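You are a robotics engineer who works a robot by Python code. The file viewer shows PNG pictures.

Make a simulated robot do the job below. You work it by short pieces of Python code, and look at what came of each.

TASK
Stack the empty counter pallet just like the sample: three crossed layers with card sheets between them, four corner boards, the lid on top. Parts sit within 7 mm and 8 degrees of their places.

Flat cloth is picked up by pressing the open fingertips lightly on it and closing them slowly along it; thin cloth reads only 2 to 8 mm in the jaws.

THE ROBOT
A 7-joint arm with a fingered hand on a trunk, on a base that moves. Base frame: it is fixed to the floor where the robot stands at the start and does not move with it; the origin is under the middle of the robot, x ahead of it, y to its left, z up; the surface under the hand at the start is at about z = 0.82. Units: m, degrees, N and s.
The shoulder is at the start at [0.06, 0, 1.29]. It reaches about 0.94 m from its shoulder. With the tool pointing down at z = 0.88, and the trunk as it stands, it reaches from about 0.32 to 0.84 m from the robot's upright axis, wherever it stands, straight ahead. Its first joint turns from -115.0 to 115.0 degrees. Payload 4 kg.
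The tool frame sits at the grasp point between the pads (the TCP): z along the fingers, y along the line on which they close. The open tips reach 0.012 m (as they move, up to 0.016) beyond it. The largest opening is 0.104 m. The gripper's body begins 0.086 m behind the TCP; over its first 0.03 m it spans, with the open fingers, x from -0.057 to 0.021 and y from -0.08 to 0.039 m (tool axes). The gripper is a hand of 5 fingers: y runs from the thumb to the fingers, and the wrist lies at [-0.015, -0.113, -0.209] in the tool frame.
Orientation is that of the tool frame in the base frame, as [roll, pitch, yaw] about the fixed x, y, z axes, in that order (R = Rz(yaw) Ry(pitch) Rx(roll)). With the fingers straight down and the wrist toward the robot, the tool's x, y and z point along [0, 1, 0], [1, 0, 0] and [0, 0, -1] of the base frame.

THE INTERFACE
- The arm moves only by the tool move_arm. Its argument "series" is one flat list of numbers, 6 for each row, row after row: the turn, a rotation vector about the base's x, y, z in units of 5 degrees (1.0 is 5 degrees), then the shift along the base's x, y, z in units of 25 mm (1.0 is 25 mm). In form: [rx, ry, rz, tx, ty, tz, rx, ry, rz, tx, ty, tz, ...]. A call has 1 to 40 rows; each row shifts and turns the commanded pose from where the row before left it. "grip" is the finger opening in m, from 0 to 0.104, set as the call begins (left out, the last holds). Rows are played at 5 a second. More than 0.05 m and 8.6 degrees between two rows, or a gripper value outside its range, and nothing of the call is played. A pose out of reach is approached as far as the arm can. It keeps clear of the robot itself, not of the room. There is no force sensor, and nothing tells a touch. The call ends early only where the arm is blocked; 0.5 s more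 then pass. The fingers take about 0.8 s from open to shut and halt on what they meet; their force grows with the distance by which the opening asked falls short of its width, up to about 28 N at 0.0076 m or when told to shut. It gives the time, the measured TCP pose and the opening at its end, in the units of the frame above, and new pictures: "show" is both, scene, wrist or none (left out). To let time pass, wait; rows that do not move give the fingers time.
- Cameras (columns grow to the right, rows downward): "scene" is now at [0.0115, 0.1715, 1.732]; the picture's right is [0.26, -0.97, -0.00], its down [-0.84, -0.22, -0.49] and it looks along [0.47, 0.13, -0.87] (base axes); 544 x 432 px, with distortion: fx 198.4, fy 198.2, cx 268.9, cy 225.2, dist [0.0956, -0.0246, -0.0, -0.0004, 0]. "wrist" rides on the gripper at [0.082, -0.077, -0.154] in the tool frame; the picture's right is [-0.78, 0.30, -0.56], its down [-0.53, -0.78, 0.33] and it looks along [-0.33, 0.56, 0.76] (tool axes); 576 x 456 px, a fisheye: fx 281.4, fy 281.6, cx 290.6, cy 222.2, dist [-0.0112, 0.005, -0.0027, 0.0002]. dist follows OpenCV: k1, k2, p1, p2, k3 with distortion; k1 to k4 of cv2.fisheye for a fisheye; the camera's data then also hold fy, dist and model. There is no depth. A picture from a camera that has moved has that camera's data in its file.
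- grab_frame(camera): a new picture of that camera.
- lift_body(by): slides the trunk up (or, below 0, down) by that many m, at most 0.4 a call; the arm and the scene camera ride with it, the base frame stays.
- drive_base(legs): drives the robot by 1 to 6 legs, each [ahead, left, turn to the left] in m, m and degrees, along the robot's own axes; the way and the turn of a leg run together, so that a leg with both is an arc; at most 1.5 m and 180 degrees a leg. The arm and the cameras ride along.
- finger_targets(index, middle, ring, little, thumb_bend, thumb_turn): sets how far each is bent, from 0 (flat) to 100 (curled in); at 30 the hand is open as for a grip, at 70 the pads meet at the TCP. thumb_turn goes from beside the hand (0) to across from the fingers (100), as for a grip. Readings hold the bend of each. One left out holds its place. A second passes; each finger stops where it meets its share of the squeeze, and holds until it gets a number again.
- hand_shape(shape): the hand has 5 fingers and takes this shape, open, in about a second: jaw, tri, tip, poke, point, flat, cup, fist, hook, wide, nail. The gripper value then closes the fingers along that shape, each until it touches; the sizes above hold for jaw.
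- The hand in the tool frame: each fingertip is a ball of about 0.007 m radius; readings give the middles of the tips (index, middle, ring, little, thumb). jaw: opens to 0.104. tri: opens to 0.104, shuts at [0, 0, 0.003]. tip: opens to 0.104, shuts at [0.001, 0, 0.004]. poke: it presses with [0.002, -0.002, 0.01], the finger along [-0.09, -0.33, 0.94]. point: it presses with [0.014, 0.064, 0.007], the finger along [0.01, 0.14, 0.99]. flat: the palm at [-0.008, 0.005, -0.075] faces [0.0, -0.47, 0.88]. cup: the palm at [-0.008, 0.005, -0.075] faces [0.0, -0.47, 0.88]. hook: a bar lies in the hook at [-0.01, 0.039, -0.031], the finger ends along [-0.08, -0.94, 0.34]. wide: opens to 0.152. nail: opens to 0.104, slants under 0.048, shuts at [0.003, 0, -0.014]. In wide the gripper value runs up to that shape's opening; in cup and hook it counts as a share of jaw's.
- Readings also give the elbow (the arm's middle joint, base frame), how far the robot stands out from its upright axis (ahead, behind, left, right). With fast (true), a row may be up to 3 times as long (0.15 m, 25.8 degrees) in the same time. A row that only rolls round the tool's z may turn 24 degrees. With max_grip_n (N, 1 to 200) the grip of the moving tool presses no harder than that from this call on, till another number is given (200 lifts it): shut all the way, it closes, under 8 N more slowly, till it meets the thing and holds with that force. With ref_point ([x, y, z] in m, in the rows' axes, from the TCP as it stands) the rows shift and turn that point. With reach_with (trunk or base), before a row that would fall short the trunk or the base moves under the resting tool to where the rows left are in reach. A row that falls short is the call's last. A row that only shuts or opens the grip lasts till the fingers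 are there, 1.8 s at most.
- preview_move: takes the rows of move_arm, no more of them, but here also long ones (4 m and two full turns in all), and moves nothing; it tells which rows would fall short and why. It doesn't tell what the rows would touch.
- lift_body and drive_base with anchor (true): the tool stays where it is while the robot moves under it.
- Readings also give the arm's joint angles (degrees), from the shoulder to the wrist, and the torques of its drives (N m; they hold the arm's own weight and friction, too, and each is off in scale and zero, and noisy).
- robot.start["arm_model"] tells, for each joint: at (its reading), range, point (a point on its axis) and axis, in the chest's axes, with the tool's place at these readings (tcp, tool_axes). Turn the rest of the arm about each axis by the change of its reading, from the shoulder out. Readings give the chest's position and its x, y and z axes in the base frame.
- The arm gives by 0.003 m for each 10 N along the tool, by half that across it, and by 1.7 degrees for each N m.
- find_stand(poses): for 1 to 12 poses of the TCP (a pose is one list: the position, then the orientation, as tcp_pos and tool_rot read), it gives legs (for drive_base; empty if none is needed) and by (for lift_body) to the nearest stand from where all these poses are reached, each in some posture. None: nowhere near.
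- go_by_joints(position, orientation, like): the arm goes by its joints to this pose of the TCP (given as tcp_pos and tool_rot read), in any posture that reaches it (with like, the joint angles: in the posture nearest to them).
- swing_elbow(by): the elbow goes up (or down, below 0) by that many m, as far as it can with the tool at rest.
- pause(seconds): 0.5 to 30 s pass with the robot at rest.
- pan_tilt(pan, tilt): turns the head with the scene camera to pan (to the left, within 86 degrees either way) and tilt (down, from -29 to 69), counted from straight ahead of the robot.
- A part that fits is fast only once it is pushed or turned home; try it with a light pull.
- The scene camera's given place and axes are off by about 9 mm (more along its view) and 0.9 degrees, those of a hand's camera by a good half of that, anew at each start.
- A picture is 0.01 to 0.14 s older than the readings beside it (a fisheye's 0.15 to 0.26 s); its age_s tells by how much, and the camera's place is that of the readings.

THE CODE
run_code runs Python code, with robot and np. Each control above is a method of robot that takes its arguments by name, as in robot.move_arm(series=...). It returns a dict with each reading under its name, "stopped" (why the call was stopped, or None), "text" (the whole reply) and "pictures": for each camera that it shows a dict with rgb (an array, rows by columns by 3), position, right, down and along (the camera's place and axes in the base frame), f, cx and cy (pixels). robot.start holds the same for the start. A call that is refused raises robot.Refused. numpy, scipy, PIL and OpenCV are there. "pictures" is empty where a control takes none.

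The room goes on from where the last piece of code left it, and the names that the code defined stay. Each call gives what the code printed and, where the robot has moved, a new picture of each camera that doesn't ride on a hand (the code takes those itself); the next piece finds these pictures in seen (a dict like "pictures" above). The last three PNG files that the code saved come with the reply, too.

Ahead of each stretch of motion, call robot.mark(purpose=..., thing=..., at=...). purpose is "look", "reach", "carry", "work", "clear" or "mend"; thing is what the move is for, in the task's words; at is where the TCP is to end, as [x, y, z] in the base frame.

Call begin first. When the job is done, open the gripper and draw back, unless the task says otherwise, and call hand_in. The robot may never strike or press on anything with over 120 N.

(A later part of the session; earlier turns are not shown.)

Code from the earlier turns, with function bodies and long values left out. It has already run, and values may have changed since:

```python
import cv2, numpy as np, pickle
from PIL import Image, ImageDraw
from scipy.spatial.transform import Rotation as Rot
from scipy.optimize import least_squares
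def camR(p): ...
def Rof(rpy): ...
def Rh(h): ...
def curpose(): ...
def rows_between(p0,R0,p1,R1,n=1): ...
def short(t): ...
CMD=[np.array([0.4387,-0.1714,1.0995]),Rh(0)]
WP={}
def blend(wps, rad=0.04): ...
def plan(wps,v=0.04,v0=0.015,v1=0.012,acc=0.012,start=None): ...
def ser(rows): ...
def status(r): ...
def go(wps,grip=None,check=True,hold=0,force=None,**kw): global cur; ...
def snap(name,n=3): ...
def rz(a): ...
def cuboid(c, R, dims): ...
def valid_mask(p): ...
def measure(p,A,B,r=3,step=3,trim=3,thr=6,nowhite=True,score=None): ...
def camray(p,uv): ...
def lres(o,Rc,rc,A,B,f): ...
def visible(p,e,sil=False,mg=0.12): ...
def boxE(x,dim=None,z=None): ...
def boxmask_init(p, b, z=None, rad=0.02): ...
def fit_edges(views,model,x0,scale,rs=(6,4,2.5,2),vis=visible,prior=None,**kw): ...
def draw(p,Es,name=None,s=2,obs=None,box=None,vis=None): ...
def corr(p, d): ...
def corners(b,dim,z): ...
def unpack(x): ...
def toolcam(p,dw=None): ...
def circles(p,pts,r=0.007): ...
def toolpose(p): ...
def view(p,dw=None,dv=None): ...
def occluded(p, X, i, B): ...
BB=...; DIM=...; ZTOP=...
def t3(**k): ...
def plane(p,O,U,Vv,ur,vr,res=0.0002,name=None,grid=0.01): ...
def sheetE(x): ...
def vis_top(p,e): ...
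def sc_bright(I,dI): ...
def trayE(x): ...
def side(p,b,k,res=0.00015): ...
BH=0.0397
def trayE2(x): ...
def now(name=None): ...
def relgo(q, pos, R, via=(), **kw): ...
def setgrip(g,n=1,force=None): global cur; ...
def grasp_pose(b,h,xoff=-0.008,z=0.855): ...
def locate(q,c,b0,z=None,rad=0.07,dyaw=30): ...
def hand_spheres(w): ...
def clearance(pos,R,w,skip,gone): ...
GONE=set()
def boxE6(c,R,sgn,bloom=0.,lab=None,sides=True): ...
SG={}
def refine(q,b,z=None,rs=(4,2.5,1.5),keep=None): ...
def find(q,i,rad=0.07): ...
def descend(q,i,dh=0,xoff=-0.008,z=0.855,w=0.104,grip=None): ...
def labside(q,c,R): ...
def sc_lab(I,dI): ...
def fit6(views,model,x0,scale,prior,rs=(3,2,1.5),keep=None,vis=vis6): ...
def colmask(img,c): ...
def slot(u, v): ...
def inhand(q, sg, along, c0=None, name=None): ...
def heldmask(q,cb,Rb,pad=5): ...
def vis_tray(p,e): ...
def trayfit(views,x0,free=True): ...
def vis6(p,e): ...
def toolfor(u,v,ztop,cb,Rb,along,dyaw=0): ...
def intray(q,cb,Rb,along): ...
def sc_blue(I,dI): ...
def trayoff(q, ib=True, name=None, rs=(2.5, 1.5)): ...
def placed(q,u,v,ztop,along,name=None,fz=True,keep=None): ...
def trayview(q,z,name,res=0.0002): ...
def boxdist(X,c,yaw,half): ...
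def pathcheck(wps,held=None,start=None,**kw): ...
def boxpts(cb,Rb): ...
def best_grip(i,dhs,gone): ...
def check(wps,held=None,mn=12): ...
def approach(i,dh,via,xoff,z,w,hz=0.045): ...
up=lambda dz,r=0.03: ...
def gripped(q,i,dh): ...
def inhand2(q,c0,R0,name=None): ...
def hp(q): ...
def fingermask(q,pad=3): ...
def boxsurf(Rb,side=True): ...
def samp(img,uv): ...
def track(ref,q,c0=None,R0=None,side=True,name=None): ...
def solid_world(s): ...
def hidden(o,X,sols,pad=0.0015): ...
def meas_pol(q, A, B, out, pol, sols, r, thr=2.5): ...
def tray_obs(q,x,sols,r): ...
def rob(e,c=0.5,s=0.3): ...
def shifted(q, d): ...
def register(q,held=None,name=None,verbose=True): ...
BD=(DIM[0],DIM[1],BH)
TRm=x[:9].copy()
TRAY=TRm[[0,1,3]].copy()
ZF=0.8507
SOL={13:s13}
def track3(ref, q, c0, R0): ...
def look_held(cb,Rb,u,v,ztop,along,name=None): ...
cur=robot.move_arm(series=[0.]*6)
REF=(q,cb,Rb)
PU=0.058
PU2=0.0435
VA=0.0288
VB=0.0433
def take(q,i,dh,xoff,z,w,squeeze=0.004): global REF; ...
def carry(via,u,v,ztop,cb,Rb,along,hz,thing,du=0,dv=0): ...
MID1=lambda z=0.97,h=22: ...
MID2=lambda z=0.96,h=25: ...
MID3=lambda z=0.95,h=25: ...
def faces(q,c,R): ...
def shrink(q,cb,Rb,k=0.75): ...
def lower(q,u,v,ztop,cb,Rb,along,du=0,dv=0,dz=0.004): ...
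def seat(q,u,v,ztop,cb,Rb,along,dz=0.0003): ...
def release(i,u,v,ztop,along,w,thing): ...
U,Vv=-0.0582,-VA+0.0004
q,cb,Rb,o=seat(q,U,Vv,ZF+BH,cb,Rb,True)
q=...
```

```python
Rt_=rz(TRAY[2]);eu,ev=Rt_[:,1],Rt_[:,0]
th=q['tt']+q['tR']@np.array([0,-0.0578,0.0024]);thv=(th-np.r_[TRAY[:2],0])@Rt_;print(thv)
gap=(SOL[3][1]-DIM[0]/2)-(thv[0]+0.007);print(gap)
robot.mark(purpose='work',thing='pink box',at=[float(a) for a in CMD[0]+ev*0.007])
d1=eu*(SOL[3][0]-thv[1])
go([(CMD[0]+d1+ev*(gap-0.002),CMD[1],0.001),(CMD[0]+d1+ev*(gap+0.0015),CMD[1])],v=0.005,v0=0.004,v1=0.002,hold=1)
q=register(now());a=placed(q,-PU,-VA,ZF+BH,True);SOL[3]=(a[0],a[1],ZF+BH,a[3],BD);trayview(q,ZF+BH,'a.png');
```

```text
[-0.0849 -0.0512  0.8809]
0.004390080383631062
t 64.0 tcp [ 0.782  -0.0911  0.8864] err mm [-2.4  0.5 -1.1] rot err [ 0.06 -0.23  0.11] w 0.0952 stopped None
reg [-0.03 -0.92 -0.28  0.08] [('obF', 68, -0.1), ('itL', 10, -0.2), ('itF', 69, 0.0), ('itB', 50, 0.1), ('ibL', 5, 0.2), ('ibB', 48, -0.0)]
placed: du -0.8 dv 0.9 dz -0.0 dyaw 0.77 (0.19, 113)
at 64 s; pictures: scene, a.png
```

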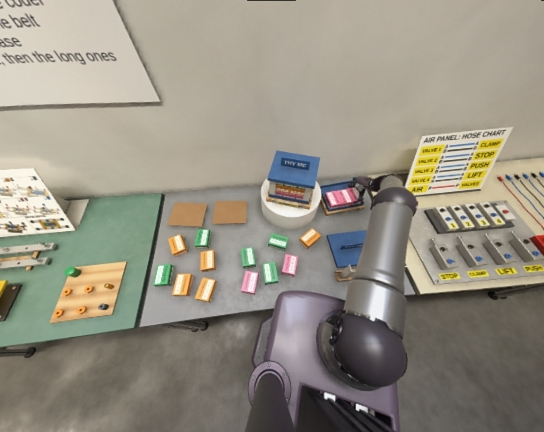

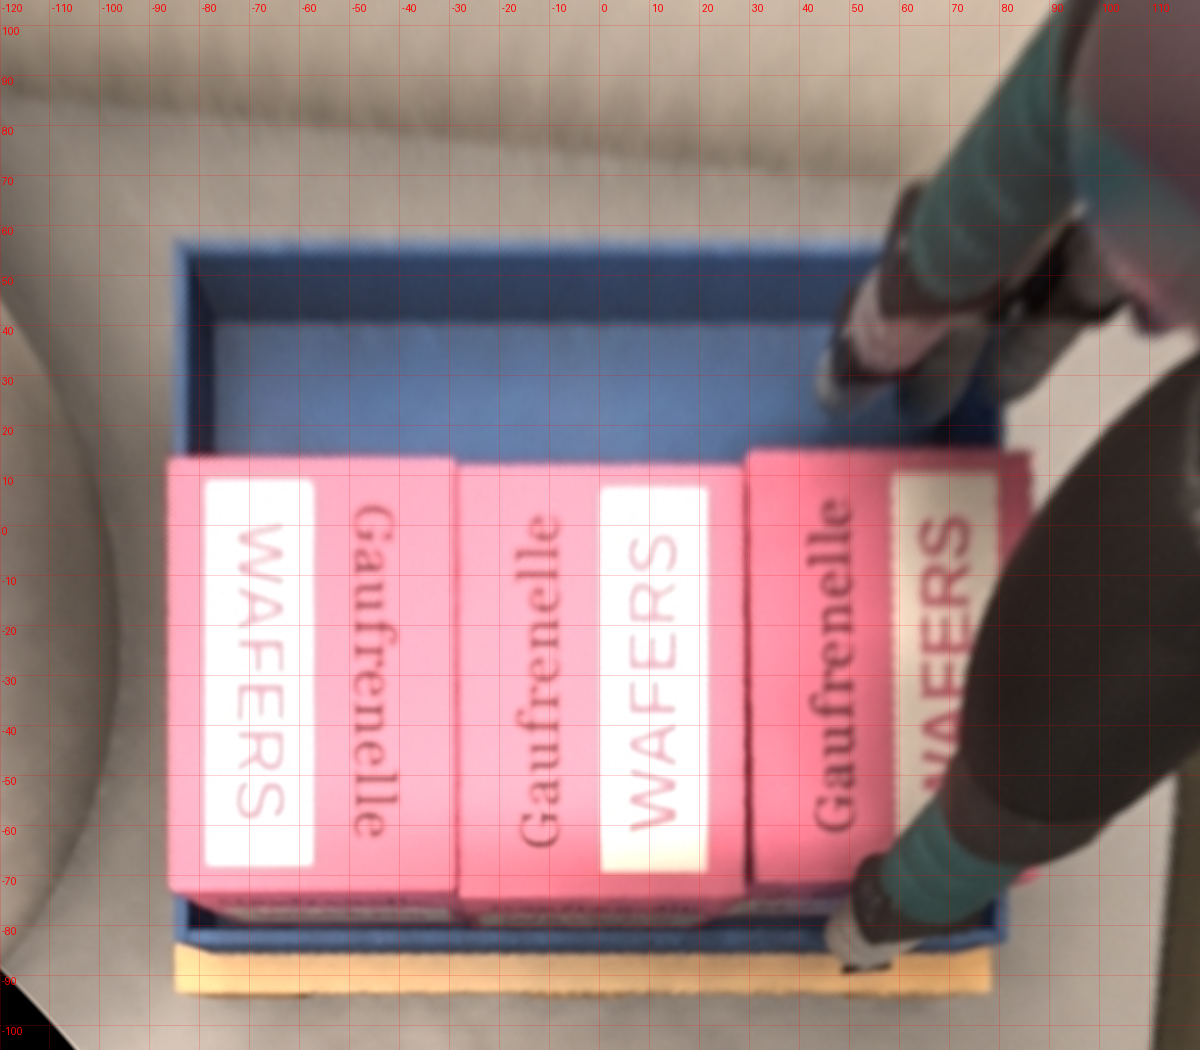

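```python
def emul(wps,st):
    # st: dx,dy,heading,dz of the trunk, relative to the present stand
    bx,by,bh=cur['robot x, y, heading'];o=np.array([bx,by,0]);Rz=rz(-st[2])
    w2=[(o+Rz@(np.array(w[0])-o-[st[0],st[1],st[3]]),Rz@w[1]) for w in wps]
    p,R=CMD;rows=[]
    for p1,R1 in w2: rows+=rows_between(p,R,p1,R1);p,R=p1,R1
    t=short(robot.preview_move(series=ser(rows))['text'])
    return 'ok' if 'every row' in t else t[18:110]
def tgt(i,dh,xo=-0.006):
    pos,R=grasp_pose(BB[i],BB[i][2]+dh,xo,0.858);h=BB[i][2]+dh
    return [([0.53,-0.02,0.97],Rh(22)),([0.45,0.17,0.97],Rh(25+(h-25)*0.5))]+([([0.40,0.38,0.96],Rh(h))] if pos[1]>0.28 else [])+[(pos+[0,0,0.08],R),(pos,R)]
def tslot(u,v,z): return [(np.r_[slot(u,v),z+0.06],Rh(TRAY[2])),(np.r_[slot(u,v),z],Rh(TRAY[2]))]
for st in ((0,0,0,0),(0,0,0,-0.08),(0.04,0,0,0),(0.06,0,0,0),(0.05,0,0,-0.05)):
    print('STAND',st)
    for nm,w_ in (('BL',tslot(0.048,0.0433,0.90)),('BR',tslot(-0.039,0.0433,0.90)),('cBR',tslot(-0.075,0.075,0.98)),('9w',tgt(9,90)),('9w-',tgt(9,-90)),('4w',tgt(4,90)),('4w-',tgt(4,-90)),('6w',tgt(6,90)),('6w-',tgt(6,-90)),('8l',tgt(8,0)),('1l',tgt(1,0))):
        print('  ',nm,emul(w_,st))
```

```text
STAND (0, 0, 0, 0)
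   BL ok
   BR row 2 (row 2: joint 4 at its end (1 is at the shoulder); short by 0.019 m and 0.0 degrees; t
   cBR row 1, 2 (row 1: joint 4 at its end (1 is at the shoulder); short by 0.068 m and 2.0 degrees
   9w ok
   9w- ok
   4w ok
   4w- ok
   6w ok
   6w- ok
   8l ok
   1l ok
STAND (0, 0, 0, -0.08)
   BL ok
   BR ok
   cBR row 1, 2 (row 1: joint 4 at its end (1 is at the shoulder); short by 0.084 m and 1.0 degrees
   9w ok
   9w- ok
   4w ok
   4w- ok
   6w ok
   6w- ok
   8l ok
   1l ok
STAND (0.04, 0, 0, 0)
   BL ok
   BR ok
   cBR ok
   9w ok
   9w- ok
   4w row 4, 5 (row 4: the arm would meet the robot's body; short by 0.018 m and 0.0 degrees; anot
   4w- ok
   6w ok
   6w- ok
   8l ok
   1l ok
STAND (0.06, 0, 0, 0)
   BL ok
   BR ok
   cBR ok
   9w ok
   9w- ok
   4w row 4, 5 (row 4: the arm would meet the robot's body; short by 0.034 m and 0.0 degrees; the 
   4w- ok
   6w ok
   6w- ok
   8l ok
   1l ok
STAND (0.05, 0, 0, -0.05)
   BL ok
   BR ok
   cBR ok
   9w ok
   9w- ok
   4w row 4, 5 (row 4: the arm would meet the robot's body; short by 0.022 m and 0.0 degrees; the 
   4w- ok
   6w ok
   6w- ok
   8l ok
   1l ok
at 64 s; pictures: scene
```

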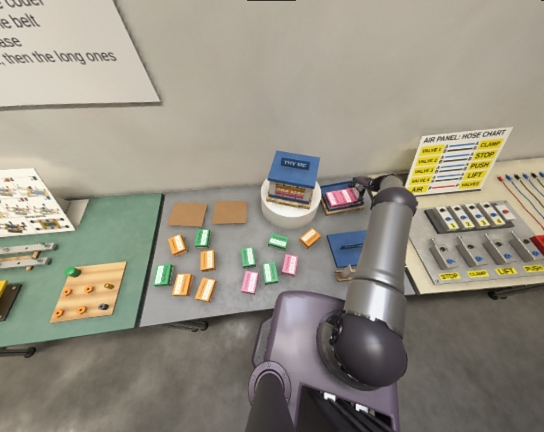

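```python
robot.mark(purpose='clear',thing='pink box',at=[float(a) for a in CMD[0]+[0,0,0.08]])
via=[(CMD[0]-ev*0.003+[0,0,0.004],CMD[1],0.002),(CMD[0]-ev*0.003+[0,0,0.08],CMD[1],0.04),MID1(0.97,30),MID2(0.96,55),([0.32,0.32,0.95],Rh(88),0.08)]
i=4;pos,R=grasp_pose(BB[i],BB[i][2]+90,-0.004,0.8605)
wps=via+[(pos+[0,0,0.075],R,0.03),(pos+[0,0,0.04],R)];check(wps)
rows,Pq,Rq=plan(wps,v=0.045);print(len(rows),short(robot.preview_move(series=ser(rows))['text']))
def go2(wps,grip=None,at=3,hold=0,**kw):
    # as go, but the opening changes only from row 'at' on (once the fingers are clear)
    global cur
    rows,Pq,Rq=plan(wps,**kw)
    if hold: rows=np.r_[rows,np.zeros((hold,6))]
    t=robot.preview_move(series=ser(rows[:40]))['text']
    if 'every row is in reach' not in t: raise RuntimeError(short(t))
    cur=robot.move_arm(series=ser(rows[:at]))
    if not cur['stopped']: cur=robot.move_arm(series=ser(rows[at:]),grip=grip)
    if cur['stopped']:
        print(cur['text']); CMD[0]=np.array(cur['tcp_pos']);CMD[1]=Rof(cur['tool_rot']); raise RuntimeError('stopped')
    CMD[0]=Pq[-1];CMD[1]=Rq[-1].as_matrix();status(cur);return cur
def lift_off(dz=0.03,back=0.0):
    robot.mark(purpose='clear',thing='box',at=[float(a) for a in CMD[0]+[0,0,dz]])
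    w_=[(CMD[0]+ev*back+[0,0,0.003],CMD[1],0.002)] if back else []
    go(w_+[(CMD[0]+ev*back+[0,0,dz],CMD[1])],v=0.02,v0=0.008,v1=0.02)
lift_off(0.025,-0.003)
q=approach(4,90,[up(0.055,0.04)]+via[2:],-0.004,0.8605,0.074,hz=0.04)
print(cur['fingertips'],cur['bend'])
draw(q,boxE6(np.r_[BB[4][:2],ZTOP],rz(BB[4][2]),SG[4]),'a.png',2,None,None,vis6);
```

```text
path {'boards': 78, 'sign': 71, 'sample': 42, 'ssign': 142, 'pedestal': 19, 'wall': 97}
22 every row is in reach | 
t 65.2 tcp [ 0.7812 -0.0935  0.9123] err mm [-0.5 -0.5 -0.2] rot err [ 0.06 -0.23  0.11] w 0.0966 stopped None
path {'boards': 78, 'sign': 71, 'sample': 40, 'ssign': 141, 'pedestal': 20, 'wall': 100}
t 70.6 tcp [0.2015 0.3088 0.9008] err mm [-1.5 -0.2  0.3] rot err [-0.21  0.08 -0.1 ] w 0.0717 stopped None
box 4 [0.2076 0.3081 4.2514] [ 0.5 -0.7] (0.19, 120)
[[0.0068, 0.0444, 0.0041], [-0.0111, 0.044, 0.0038], [-0.0269, 0.0451, 0.0], [-0.041, 0.0452, -0.013], [-0.0002, -0.0451, 0.0029]] [42.0, 41.0, 41.0, 43.0, 43.0, 99.0]
at 71 s; pictures: scene, a.png
```

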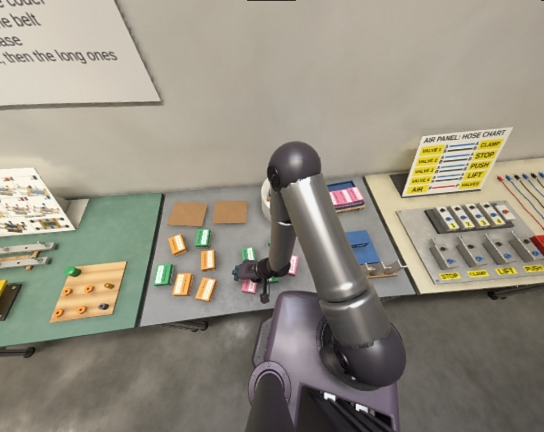

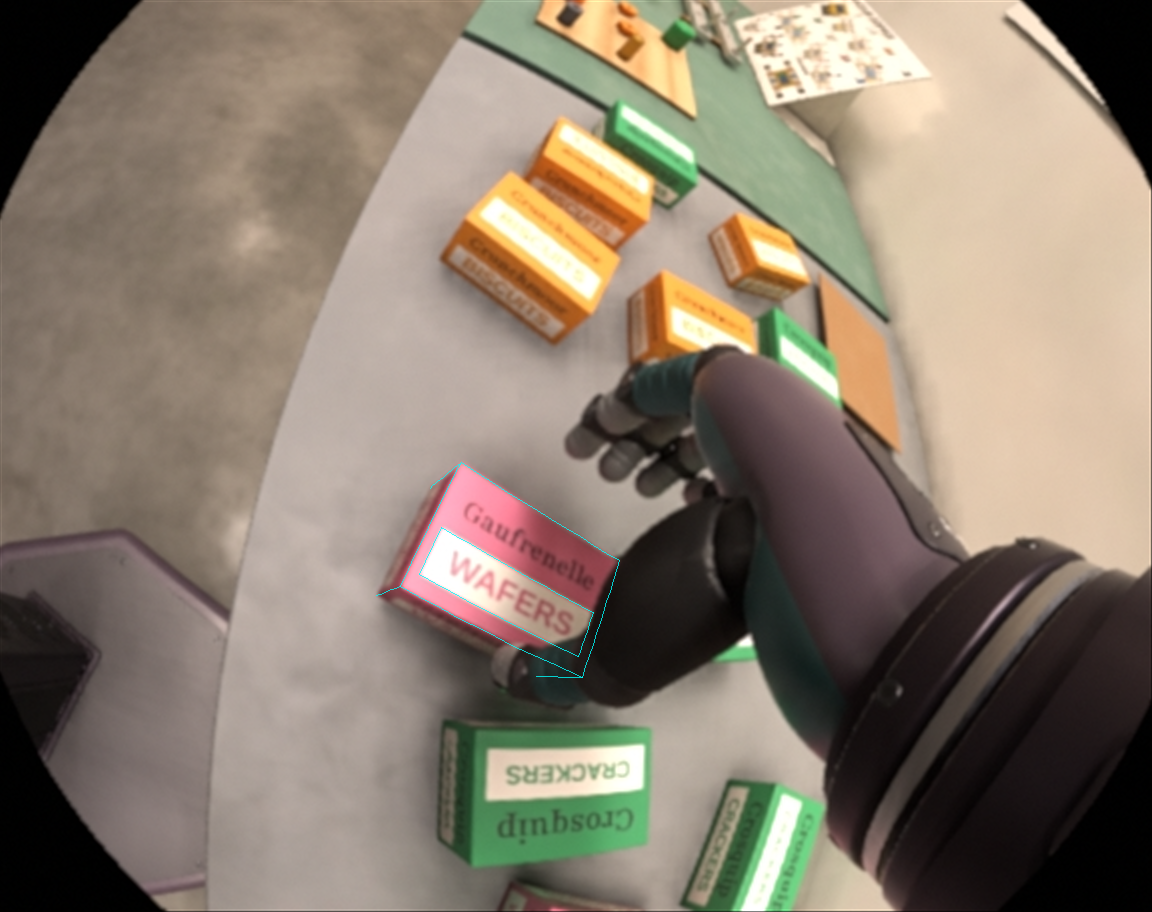

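```python
cb,Rb=take(q,4,90,-0.004,0.8574,0.074,squeeze=0.005)
q=now();cb,Rb,cc=track(REF,q,name='c.png')
if cc>0.7 and abs(cb[2]-REF[1][2])<0.002:
    q,cb,Rb=carry([up(0.09,0.04),([0.32,0.32,0.955],Rh(88),0.08),([0.40,0.14,0.96],Rh(55),0.1),MID1(0.97,30)],PU2,VB,ZF+BH,cb,Rb,False,0.05,'pink box',dv=0.002)
```

```text
clear (np.float64(10.9), 6)
t 71.9 tcp [0.2025 0.3082 0.857 ] err mm [-3.2 -0.7 -0.6] rot err [0.07 0.17 0.31] w 0.0717 stopped None
box in tool [-4.   0.1 -2.1] (0.26, 119) err [-0.5 -0.6 -0.7]
gripped [-4.   0.1 -2.1] [0.31 0.03 0.29] (0.26, 119)
t 73.4 tcp [0.2023 0.3085 0.8573] err mm [-3.4 -0.4 -0.3] rot err [0.07 0.17 0.31] w 0.0529 stopped None
[49.0, 49.0, 50.0, 55.0, 49.0, 100.0] [[0.0057, 0.0336, 0.0041], [-0.0104, 0.0344, 0.004], [-0.0282, 0.0342, 0.0001], [-0.0431, 0.0296, -0.0121], [0.0002, -0.0356, 0.0027]]
track mm [-3.8  0.1 -2.9] deg [0.56 0.01 1.39] ncc 0.96 5709
path {'boards': 73, 'sign': 53, 'sample': 25, 'ssign': 71, 'pedestal': 30, 'wall': 39}
t 78.8 tcp [0.7947 0.032  0.9382] err mm [-1.6  0.2  1.4] rot err [ 0.12  0.02 -0.02] w 0.0539 stopped None
track mm [-4.7 -0.3 -1.7] deg [-0.9   0.8   0.44] ncc 0.83 5709
reg [-0.16  0.6  -0.04 -0.02] [('obL', 55, 0.0), ('itL', 57, -0.0), ('itF', 8, 0.0)]
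off mm [-0.9  1.7 48.4] [-1.49 -0.94  0.97] [[0.0057, 0.0336, 0.0041], [-0.0104, 0.0344, 0.004], [-0.0282, 0.0342, 0.0001], [-0.0431, 0.0296, -0.0121], [0.0002, -0.0356, 0.0027]]
at 79 s; pictures: scene, b.png, c.png, a.png
```

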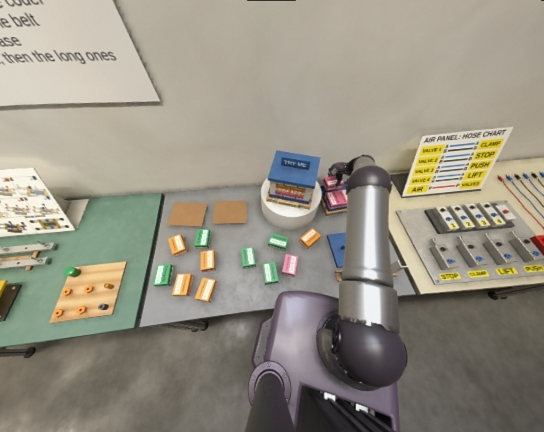

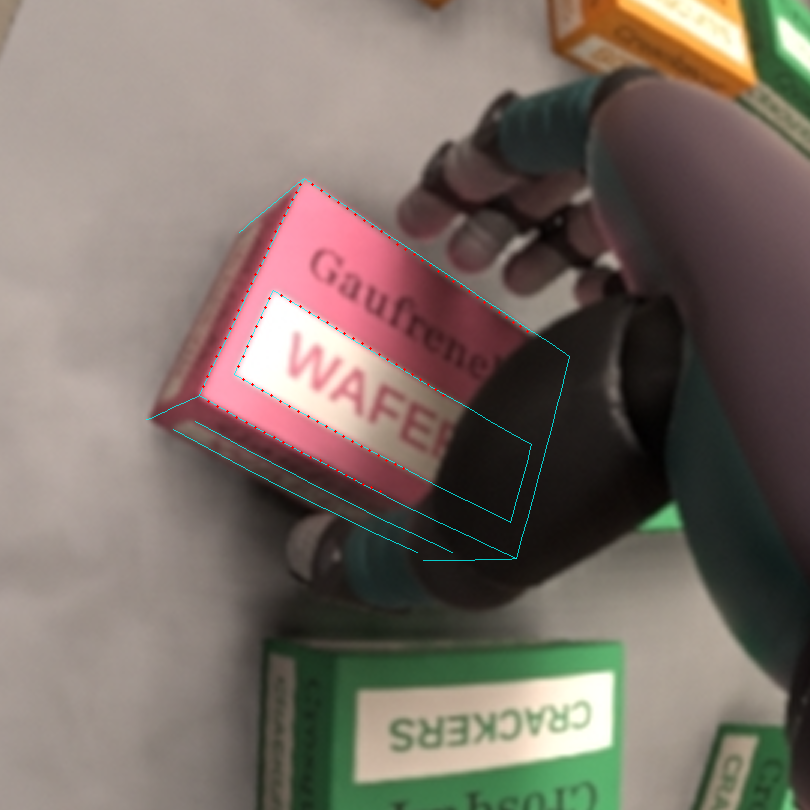

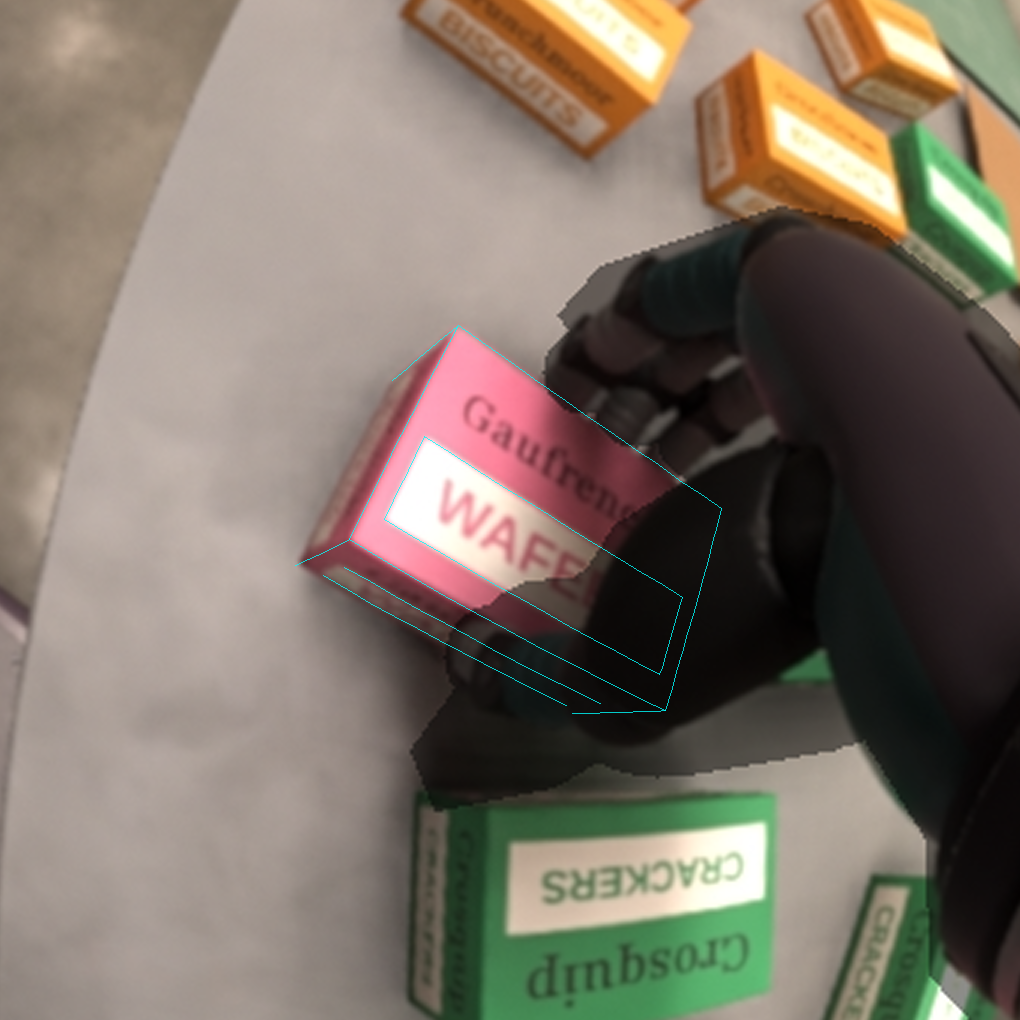

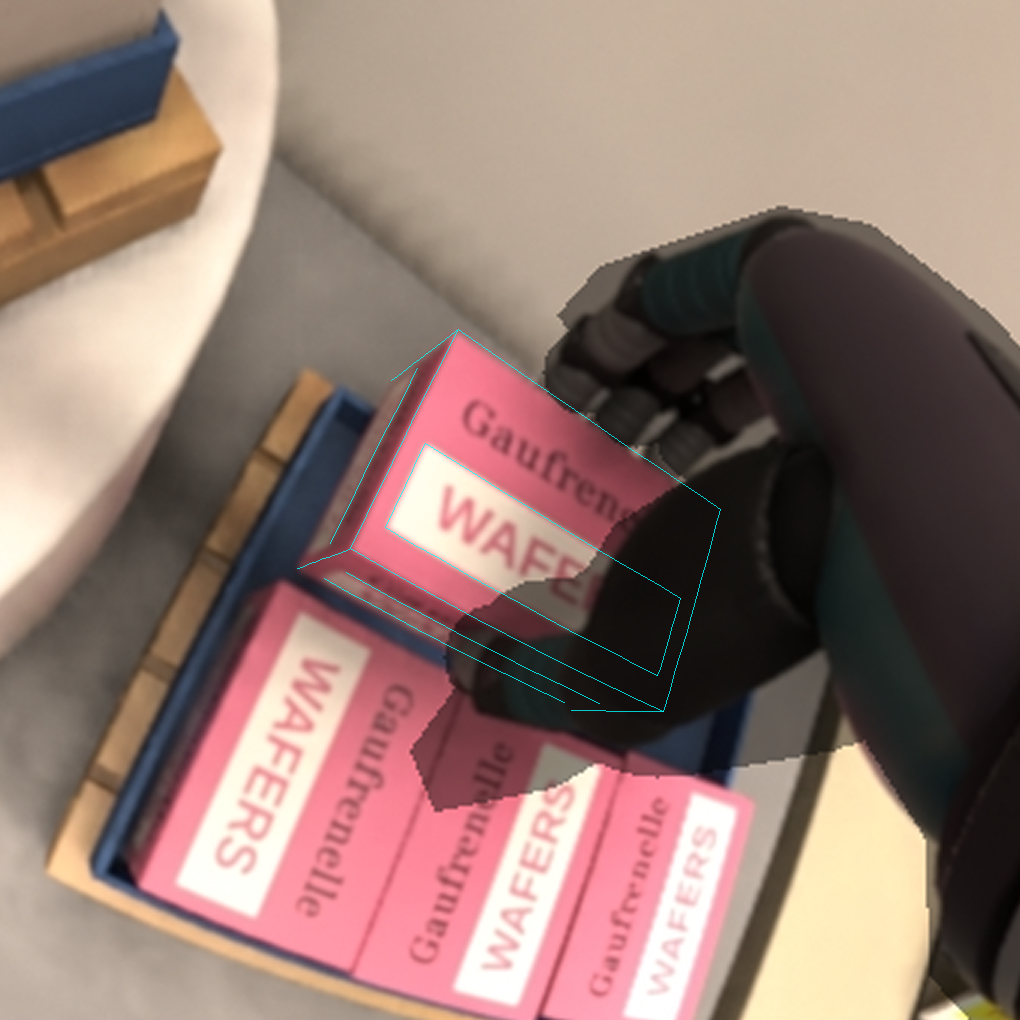

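```python
keys=list(WP);kk=[k for k in keys if abs(WP[k]['tcp'][0]-0.782)<0.001][-1];qq=register(view(WP[kk]))
LS={}
def survey(q,ids,held=None):
    qm=dict(q);qm['mask']=fingermask(q) if held is None else heldmask(q,*held,3)['mask']*fingermask(q)
    for i in ids:
        s=SOL[i];along=abs(s[3])<45;print(i,end=' ')
        a=placed(qm,s[0],s[1],s[2],along,keep=lambda k,e:e[4]=='l');SOL[i]=(a[0],a[1],s[2],a[3]+(0 if along else 90),BD)
        LS[i]=labside(qm,*solid_world(SOL[i])[:2]);print('    ->',np.round(np.array(SOL[i][:2])*1000,1),round(SOL[i][3],2))
survey(qq,(13,10,3))
def register(q,held=None,name=None,verbose=True,use=None):
    qm=dict(q);qm['mask']=fingermask(q) if held is None or held[0] is None else heldmask(q,*held,3)['mask']*fingermask(q)
    if 'xmask' in q: qm['mask']=qm['mask']*q['xmask']
    sols=[solid_world(s) for s in SOL.values()];d=np.zeros(4);E=trayE2(TRm);nT=len(E);nm=[e[4]+'LFRB'[k%4] for k,e in enumerate(E)];LE=[]
    ztop=max([s[2] for s in SOL.values()]+[0])
    for i,sg in LS.items():
        if SOL[i][2]>ztop-0.001 and (use is None or i in use):
            c,R,_=solid_world(SOL[i])
            for e in boxE6(c,R,sg,0.0002,sides=False)[8:]: LE.append(len(E));E.append(e);nm.append('b%s'%i)
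    for r in (3,2,1.5):
        p=shifted(qm,d);obs=tray_obs(p,TRm,sols,r)
        for k in LE:
            uv=measure(p,E[k][0],E[k][1],r=r,nowhite=False,score=sc_lab,thr=8)
            if len(uv)>2: obs.append((p,k,camray(p,uv),uv))
        def f(d):
            p=shifted(qm,d);return np.concatenate([rob(lres(p['position'],camR(p),rc,E[k][0],E[k][1],p['f']),s=0.3 if k<nT else 0.5) for _,k,rc,uv in obs]+[d/[.001,.001,.0006,.15]])
        d=least_squares(f,d,x_scale=[.001,.001,.001,.1]).x
    p=shifted(q,d)
    if verbose: print('reg',np.round(d*[1e3,1e3,1e3,1],2),' '.join('%s:%d/%.1f'%(nm[k],len(uv),np.median(lres(p['position'],camR(p),rc,E[k][0],E[k][1],p['f']))) for _,k,rc,uv in obs))
    if name: draw(p,E,name,3,obs,(80,80,480,450))
    return p
q=register(view(WP[keys[-1]]),(cb,Rb));print(intray(q,cb,Rb,False))
def dropheight(cb,Rb,j):
    tip=np.array(cur['fingertips'][j]);d=Rb.T@(tip-cb);return -d[2]+0.007
dh_=dropheight(cb,Rb,4);print('thumb bottom below box top',dh_)
U,Vv=PU2,0.0438
q,cb,Rb,o=lower(q,U,Vv,ZF+BH,cb,Rb,False,dv=0.0015,dz=dh_+0.0045)
trayview(q,ZF+BH,'a.png');
```

```text
reg [-0.03 -0.92 -0.28  0.08] [('obF', 68, -0.1), ('itL', 10, -0.2), ('itF', 69, 0.0), ('itB', 50, 0.1), ('ibL', 5, 0.2), ('ibB', 48, -0.0)]
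13 placed: du -0.2 dv 0.1 dz -0.0 dyaw 0.01 (0.07, 87)
    -> [ 57.7 -29.5] 0.01
10 placed: du 0.0 dv 0.4 dz -0.0 dyaw 0.08 (0.1, 87)
    -> [ -0.2 -30.9] 0.08
3 placed: du 0.0 dv -0.1 dz 0.0 dyaw 0.76 (0.05, 41)
    -> [-58.8 -28. ] 0.76
reg [-0.2   0.39  0.06  0.02] obL:55/-0.0 itL:57/-0.1 itF:7/0.2 b13:7/-0.2 b13:31/0.1 b13:7/-0.2 b13:30/-0.1 b10:26/0.1 b10:5/-0.0 b10:21/-0.2 b3:3/-0.8 b3:22/-0.1 b3:3/0.8 b3:24/0.1
(array([0.0426, 0.0447, 0.9389]), array([-1.4924, -0.9357,  1.0086]))
thumb bottom below box top 0.010938854634210377
t 80.2 tcp [0.7951 0.0323 0.9038] err mm [-1.4 -0.5  0.2] rot err [ 0.   -0.16  0.08] w 0.0539 stopped None
slip mm,deg [ 0.    0.01 -0.06] ncc 0.90
reg [ 0.06 -0.29  0.01 -0.01] otL:67/-0.0 obL:62/-0.0 itL:65/-0.1 b13:36/0.2 b13:9/0.1 b13:35/-0.3 b10:28/0.1 b10:5/-0.4 b10:28/-0.2 b3:3/-0.5 b3:25/-0.2 b3:3/0.4 b3:26/0.0
off mm [-0.9  0.4 14.8] [-0.08  0.23  0.1 ]
at 80 s; pictures: scene, a.png
```

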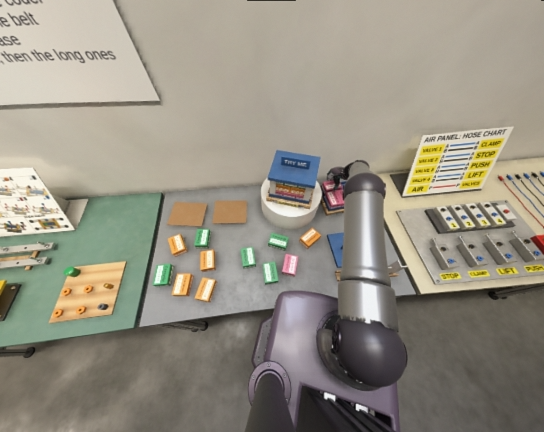

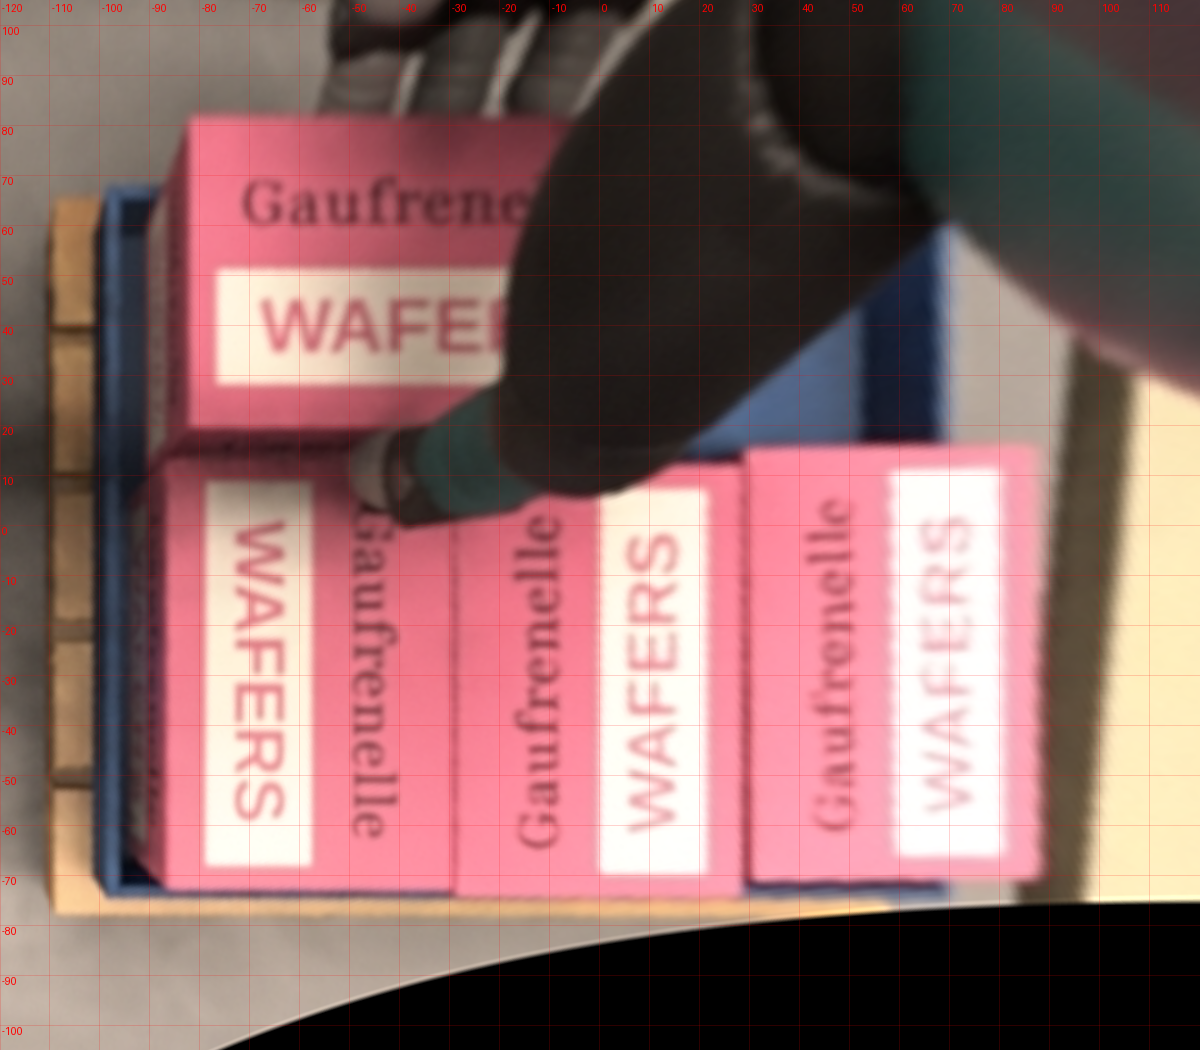

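```python
U,Vv=PU2-0.0002,0.0434
pos,R=toolfor(U,Vv,ZF+BH,cb,Rb,False)
relgo(q,pos+[0,0,dh_+0.001],R,v=0.003,v0=0.003,v1=0.003,hold=1)
q,cb,Rb,o=look_held(cb,Rb,U,Vv,ZF+BH,False)
if abs(o[0])<0.001 and abs(o[1])<0.001:
    q=release(4,PU2,VB,ZF+BH,False,0.066,'pink box')
    survey(q,(13,10,4))
```

```text
t 81.4 tcp [0.7954 0.0328 0.9024] err mm [-0.1 -0.3  1.7] rot err [0.19 0.06 0.28] w 0.0532 stopped None
slip mm,deg [-0.36  0.38 -0.07] ncc 0.89
reg [-0.42 -0.82 -0.19 -0.09] otL:68/-0.1 obL:63/0.0 itL:66/-0.1 b13:36/0.2 b13:9/0.1 b13:34/-0.3 b10:28/0.0 b10:5/-0.3 b10:29/-0.1 b3:3/-0.6 b3:25/-0.2 b3:3/0.5 b3:26/0.0
off mm [-0.6  1.1 12.6] [ 0.09 -0.27  0.19]
at 81 s; pictures: scene
```

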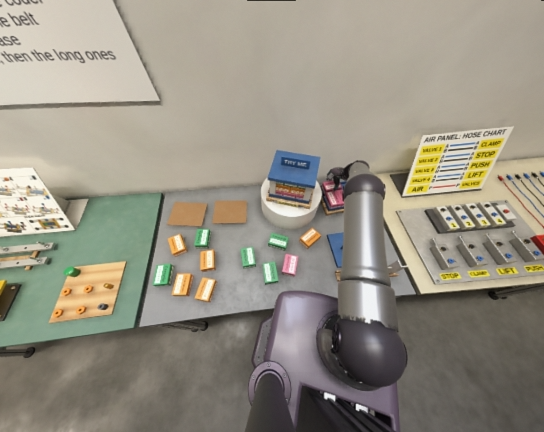

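```python
q=release(4,PU2,VB,ZF+BH,False,0.066,'pink box')
survey(q,(13,10,4))
```

```text
t 82.9 tcp [0.7957 0.0333 0.9025] err mm [0.2 0.2 1.8] rot err [0.28 0.11 0.18] w 0.0707 stopped None
[44.0, 45.0, 44.0, 45.0, 41.0, 99.0] [[0.0063, 0.0399, 0.004], [-0.0107, 0.0403, 0.0044], [-0.0269, 0.0408, 0.0002], [-0.0429, 0.0412, -0.0119], [0.0003, -0.0426, 0.0033]]
reg [-0.4  -0.64 -0.48 -0.06] otL:68/-0.1 obL:63/-0.0 itL:66/-0.2 itB:3/0.3 ibB:13/0.1 b13:8/-0.8 b13:37/0.2 b13:9/0.3 b13:35/-0.4 b10:26/0.1 b10:5/-0.1 b10:26/-0.2 b3:3/-0.6 b3:25/-0.0 b3:3/0.8 b3:26/0.1
placed: du 0.8 dv 1.7 dz -0.0 dyaw 0.47 (0.19, 121)
13 placed: du 0.2 dv -0.3 dz -0.0 dyaw 0.01 (0.09, 89)
    -> [ 57.9 -29.8] 0.01
10 placed: du 0.2 dv -0.1 dz 0.0 dyaw 0.12 (0.05, 57)
    -> [ -0. -31.] 0.12
4 placed: du -0.2 dv 0.1 dz 0.0 dyaw 0.39 (0.05, 46)
    -> [44.1 45.1] 90.39
at 83 s; pictures: scene, a.png
```

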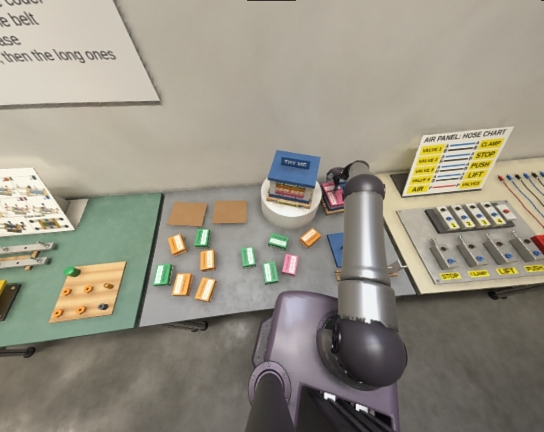

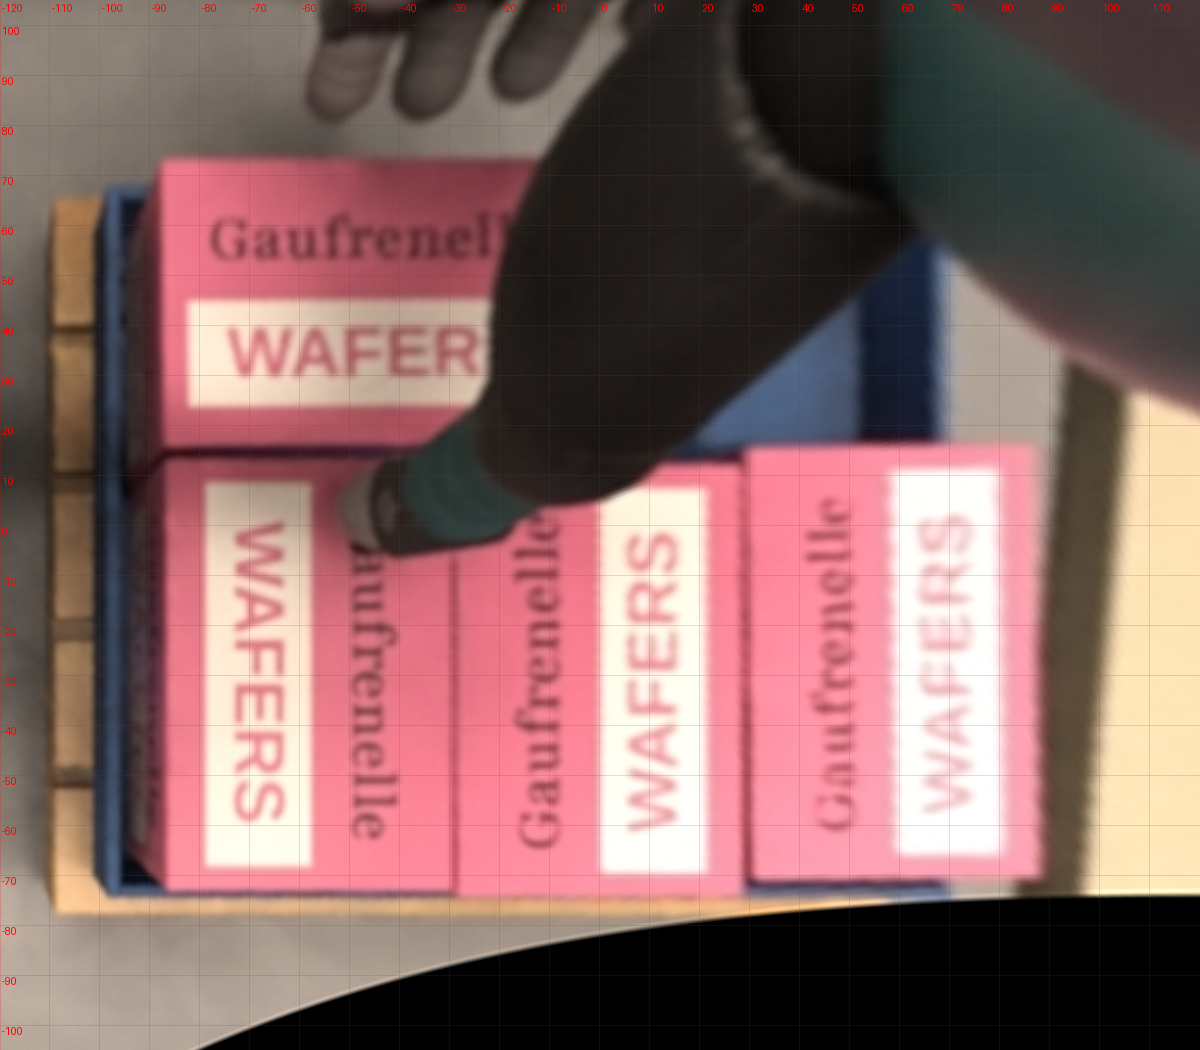

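```python
def drive(legs,**k):
    global cur
    b0=np.array(cur['robot x, y, heading']);cur=robot.drive_base(legs=legs,**k);b1=np.array(cur['robot x, y, heading'])
    print('base',b0,'->',b1,cur['stopped'])
    if not k.get('anchor'):
        Rz=rz(b1[2]-b0[2]);CMD[0]=np.r_[b1[:2],0]+Rz@(CMD[0]-np.r_[b0[:2],0]);CMD[1]=Rz@CMD[1]
    status(cur)
i=9;pos,R=grasp_pose(BB[i],BB[i][2]+90,-0.004,0.8574)
wps=[(CMD[0]+[0,0,0.06]-eu*0.01,CMD[1],0.03),([0.62,-0.04,0.97],Rh(30),0.08),([0.44,0.03,0.97],Rh(55),0.08),(pos+[-0.05,0,0.075],R,0.03),(pos+[-0.05,0,0.05],R)]
check(wps);robot.mark(purpose='reach',thing='pink box',at=[float(a) for a in pos])
go(wps,v=0.045,grip=0.074)
drive([[0.05,0,0]])
q=now();x,sg,e,obs=refine(q,BB[9]);print(x,x-BB[9],e)
draw(q,sum([boxE(BB[j]) for j in range(15) if j not in GONE],[]),'a.png',2,None,None,visible);
```

```text
path {'boards': 45, 'sign': 72, 'sample': 18, 'ssign': 71, 'pedestal': 43, 'wall': 38}
t 87.0 tcp [0.2728 0.1557 0.9061] err mm [-0.4 -0.5 -1.3] rot err [0.1  0.1  0.22] w 0.0734 stopped None
base [ 0.0022  0.     -0.1   ] -> [ 0.0501 -0.001  -0.    ] None
t 88.5 tcp [0.3244 0.1557 0.9067] err mm [ 3.6  0.  -0.7] rot err [0.1  0.1  0.12] w 0.0734 stopped None
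[0.3269 0.1555 1.3208] [-0.0002 -0.0003 -0.3546] (0.2, 121)
at 88 s; pictures: scene, a.png
```

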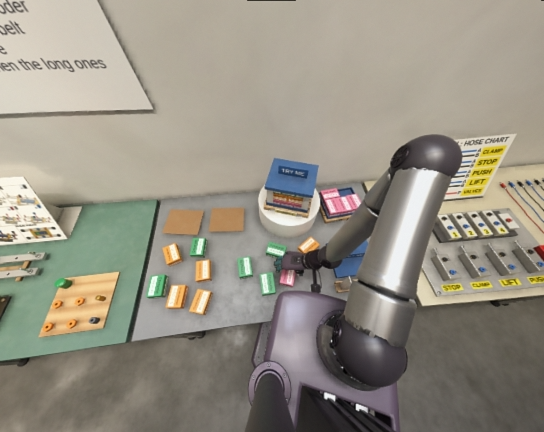

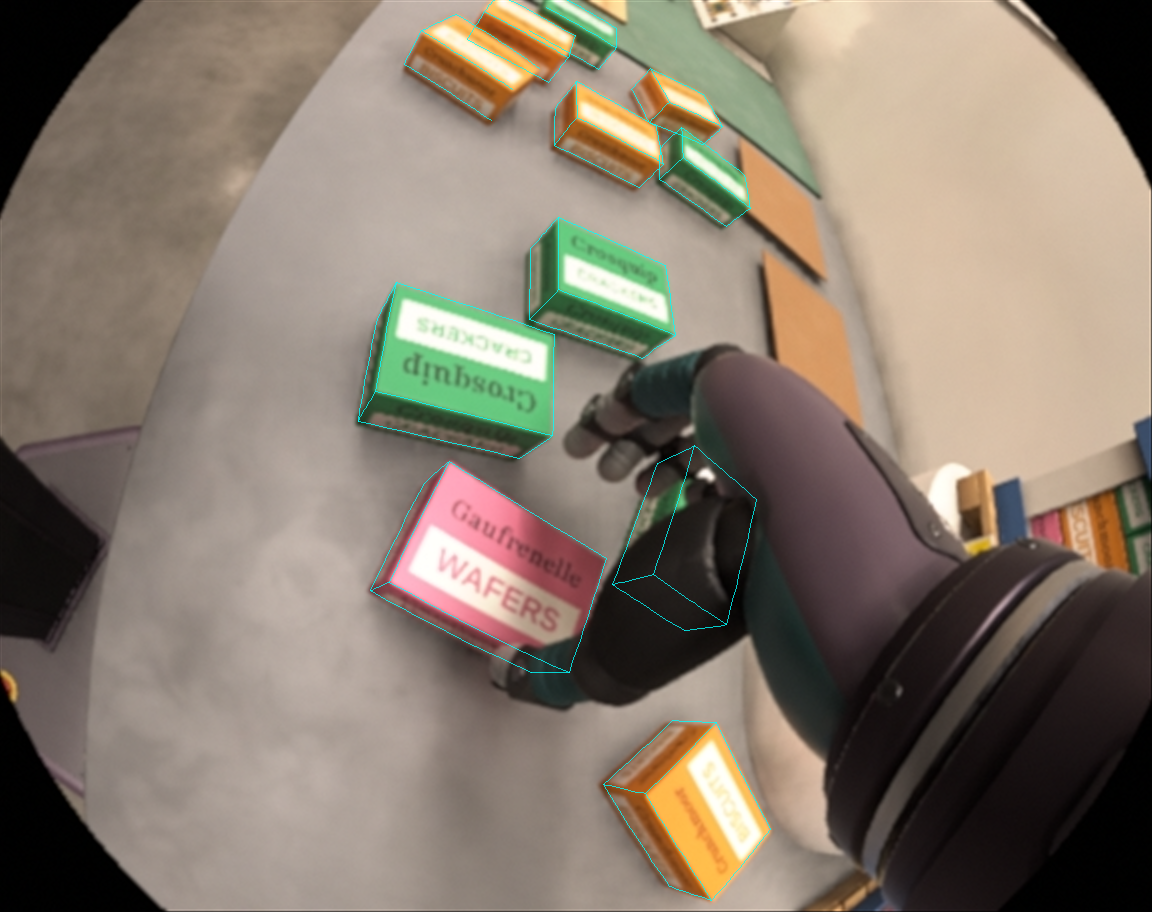

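```python
CMD[0]=q['tt']+[0.0003,0.0003,0.0008];BB[9]=x
cb,Rb=take(q,9,90,-0.004,0.8580,0.074,squeeze=0.005)
q,cb,Rb=carry([up(0.09,0.04),([0.46,0.03,0.965],Rh(55),0.08),([0.62,-0.06,0.97],Rh(30),0.08)],-PU2,0.044,ZF+BH,cb,Rb,False,0.05,'pink box',du=-0.002,dv=0.002)
```

```text
clear (np.float64(14.4), 6)
t 89.7 tcp [0.3237 0.1564 0.8586] err mm [ 0.5  0.2 -0.2] rot err [0.04 0.18 0.13] w 0.0734 stopped None
box in tool [-4.4 -1.5 -0.5] (0.23, 118) err [0.1 0.5 0.4]
gripped [-4.4 -1.5 -0.5] [-0.   -0.07 -0.01] (0.23, 118)
t 91.2 tcp [0.3237 0.1565 0.8588] err mm [0.5 0.3 0. ] rot err [0.04 0.18 0.13] w 0.052 stopped None
[50.0, 50.0, 51.0, 55.0, 49.0, 100.0] [[0.0056, 0.0333, 0.005], [-0.0112, 0.0337, 0.0039], [-0.0276, 0.0325, 0.0005], [-0.0416, 0.0289, -0.0122], [0.0004, -0.0358, 0.0024]]
path {'boards': 56, 'sign': 54, 'sample': 60, 'ssign': 145, 'pedestal': 48, 'wall': 31}
t 95.4 tcp [ 0.8366 -0.0467  0.9386] err mm [-1.  -0.4 -0.7] rot err [-0.1  -0.17  0.18] w 0.0535 stopped None
track mm [-5.2 -1.8  0.1] deg [-0.31  3.7   0.7 ] ncc 0.67 5619
reg [ 0.85  0.06  1.03 -0.06] b13:7/0.0 b13:32/-0.0 b13:8/-0.3 b13:32/-0.1 b10:7/0.4 b10:30/0.1 b10:7/-0.0 b10:31/0.0 b3:19/-0.1 b3:6/0.8 b3:18/0.1 b4:6/-0.1 b4:31/0.1 b4:6/-0.3 b4:30/-0.2
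off mm [-3.3  0.6 48.6] [-0.38 -3.55 -0.54] [[0.0045, 0.0327, 0.0046], [-0.0112, 0.0337, 0.0039], [-0.0276, 0.0325, 0.0005], [-0.0416, 0.0289, -0.0122], [0.0014, -0.0366, 0.0032]]
at 95 s; pictures: scene, b.png, a.png
```

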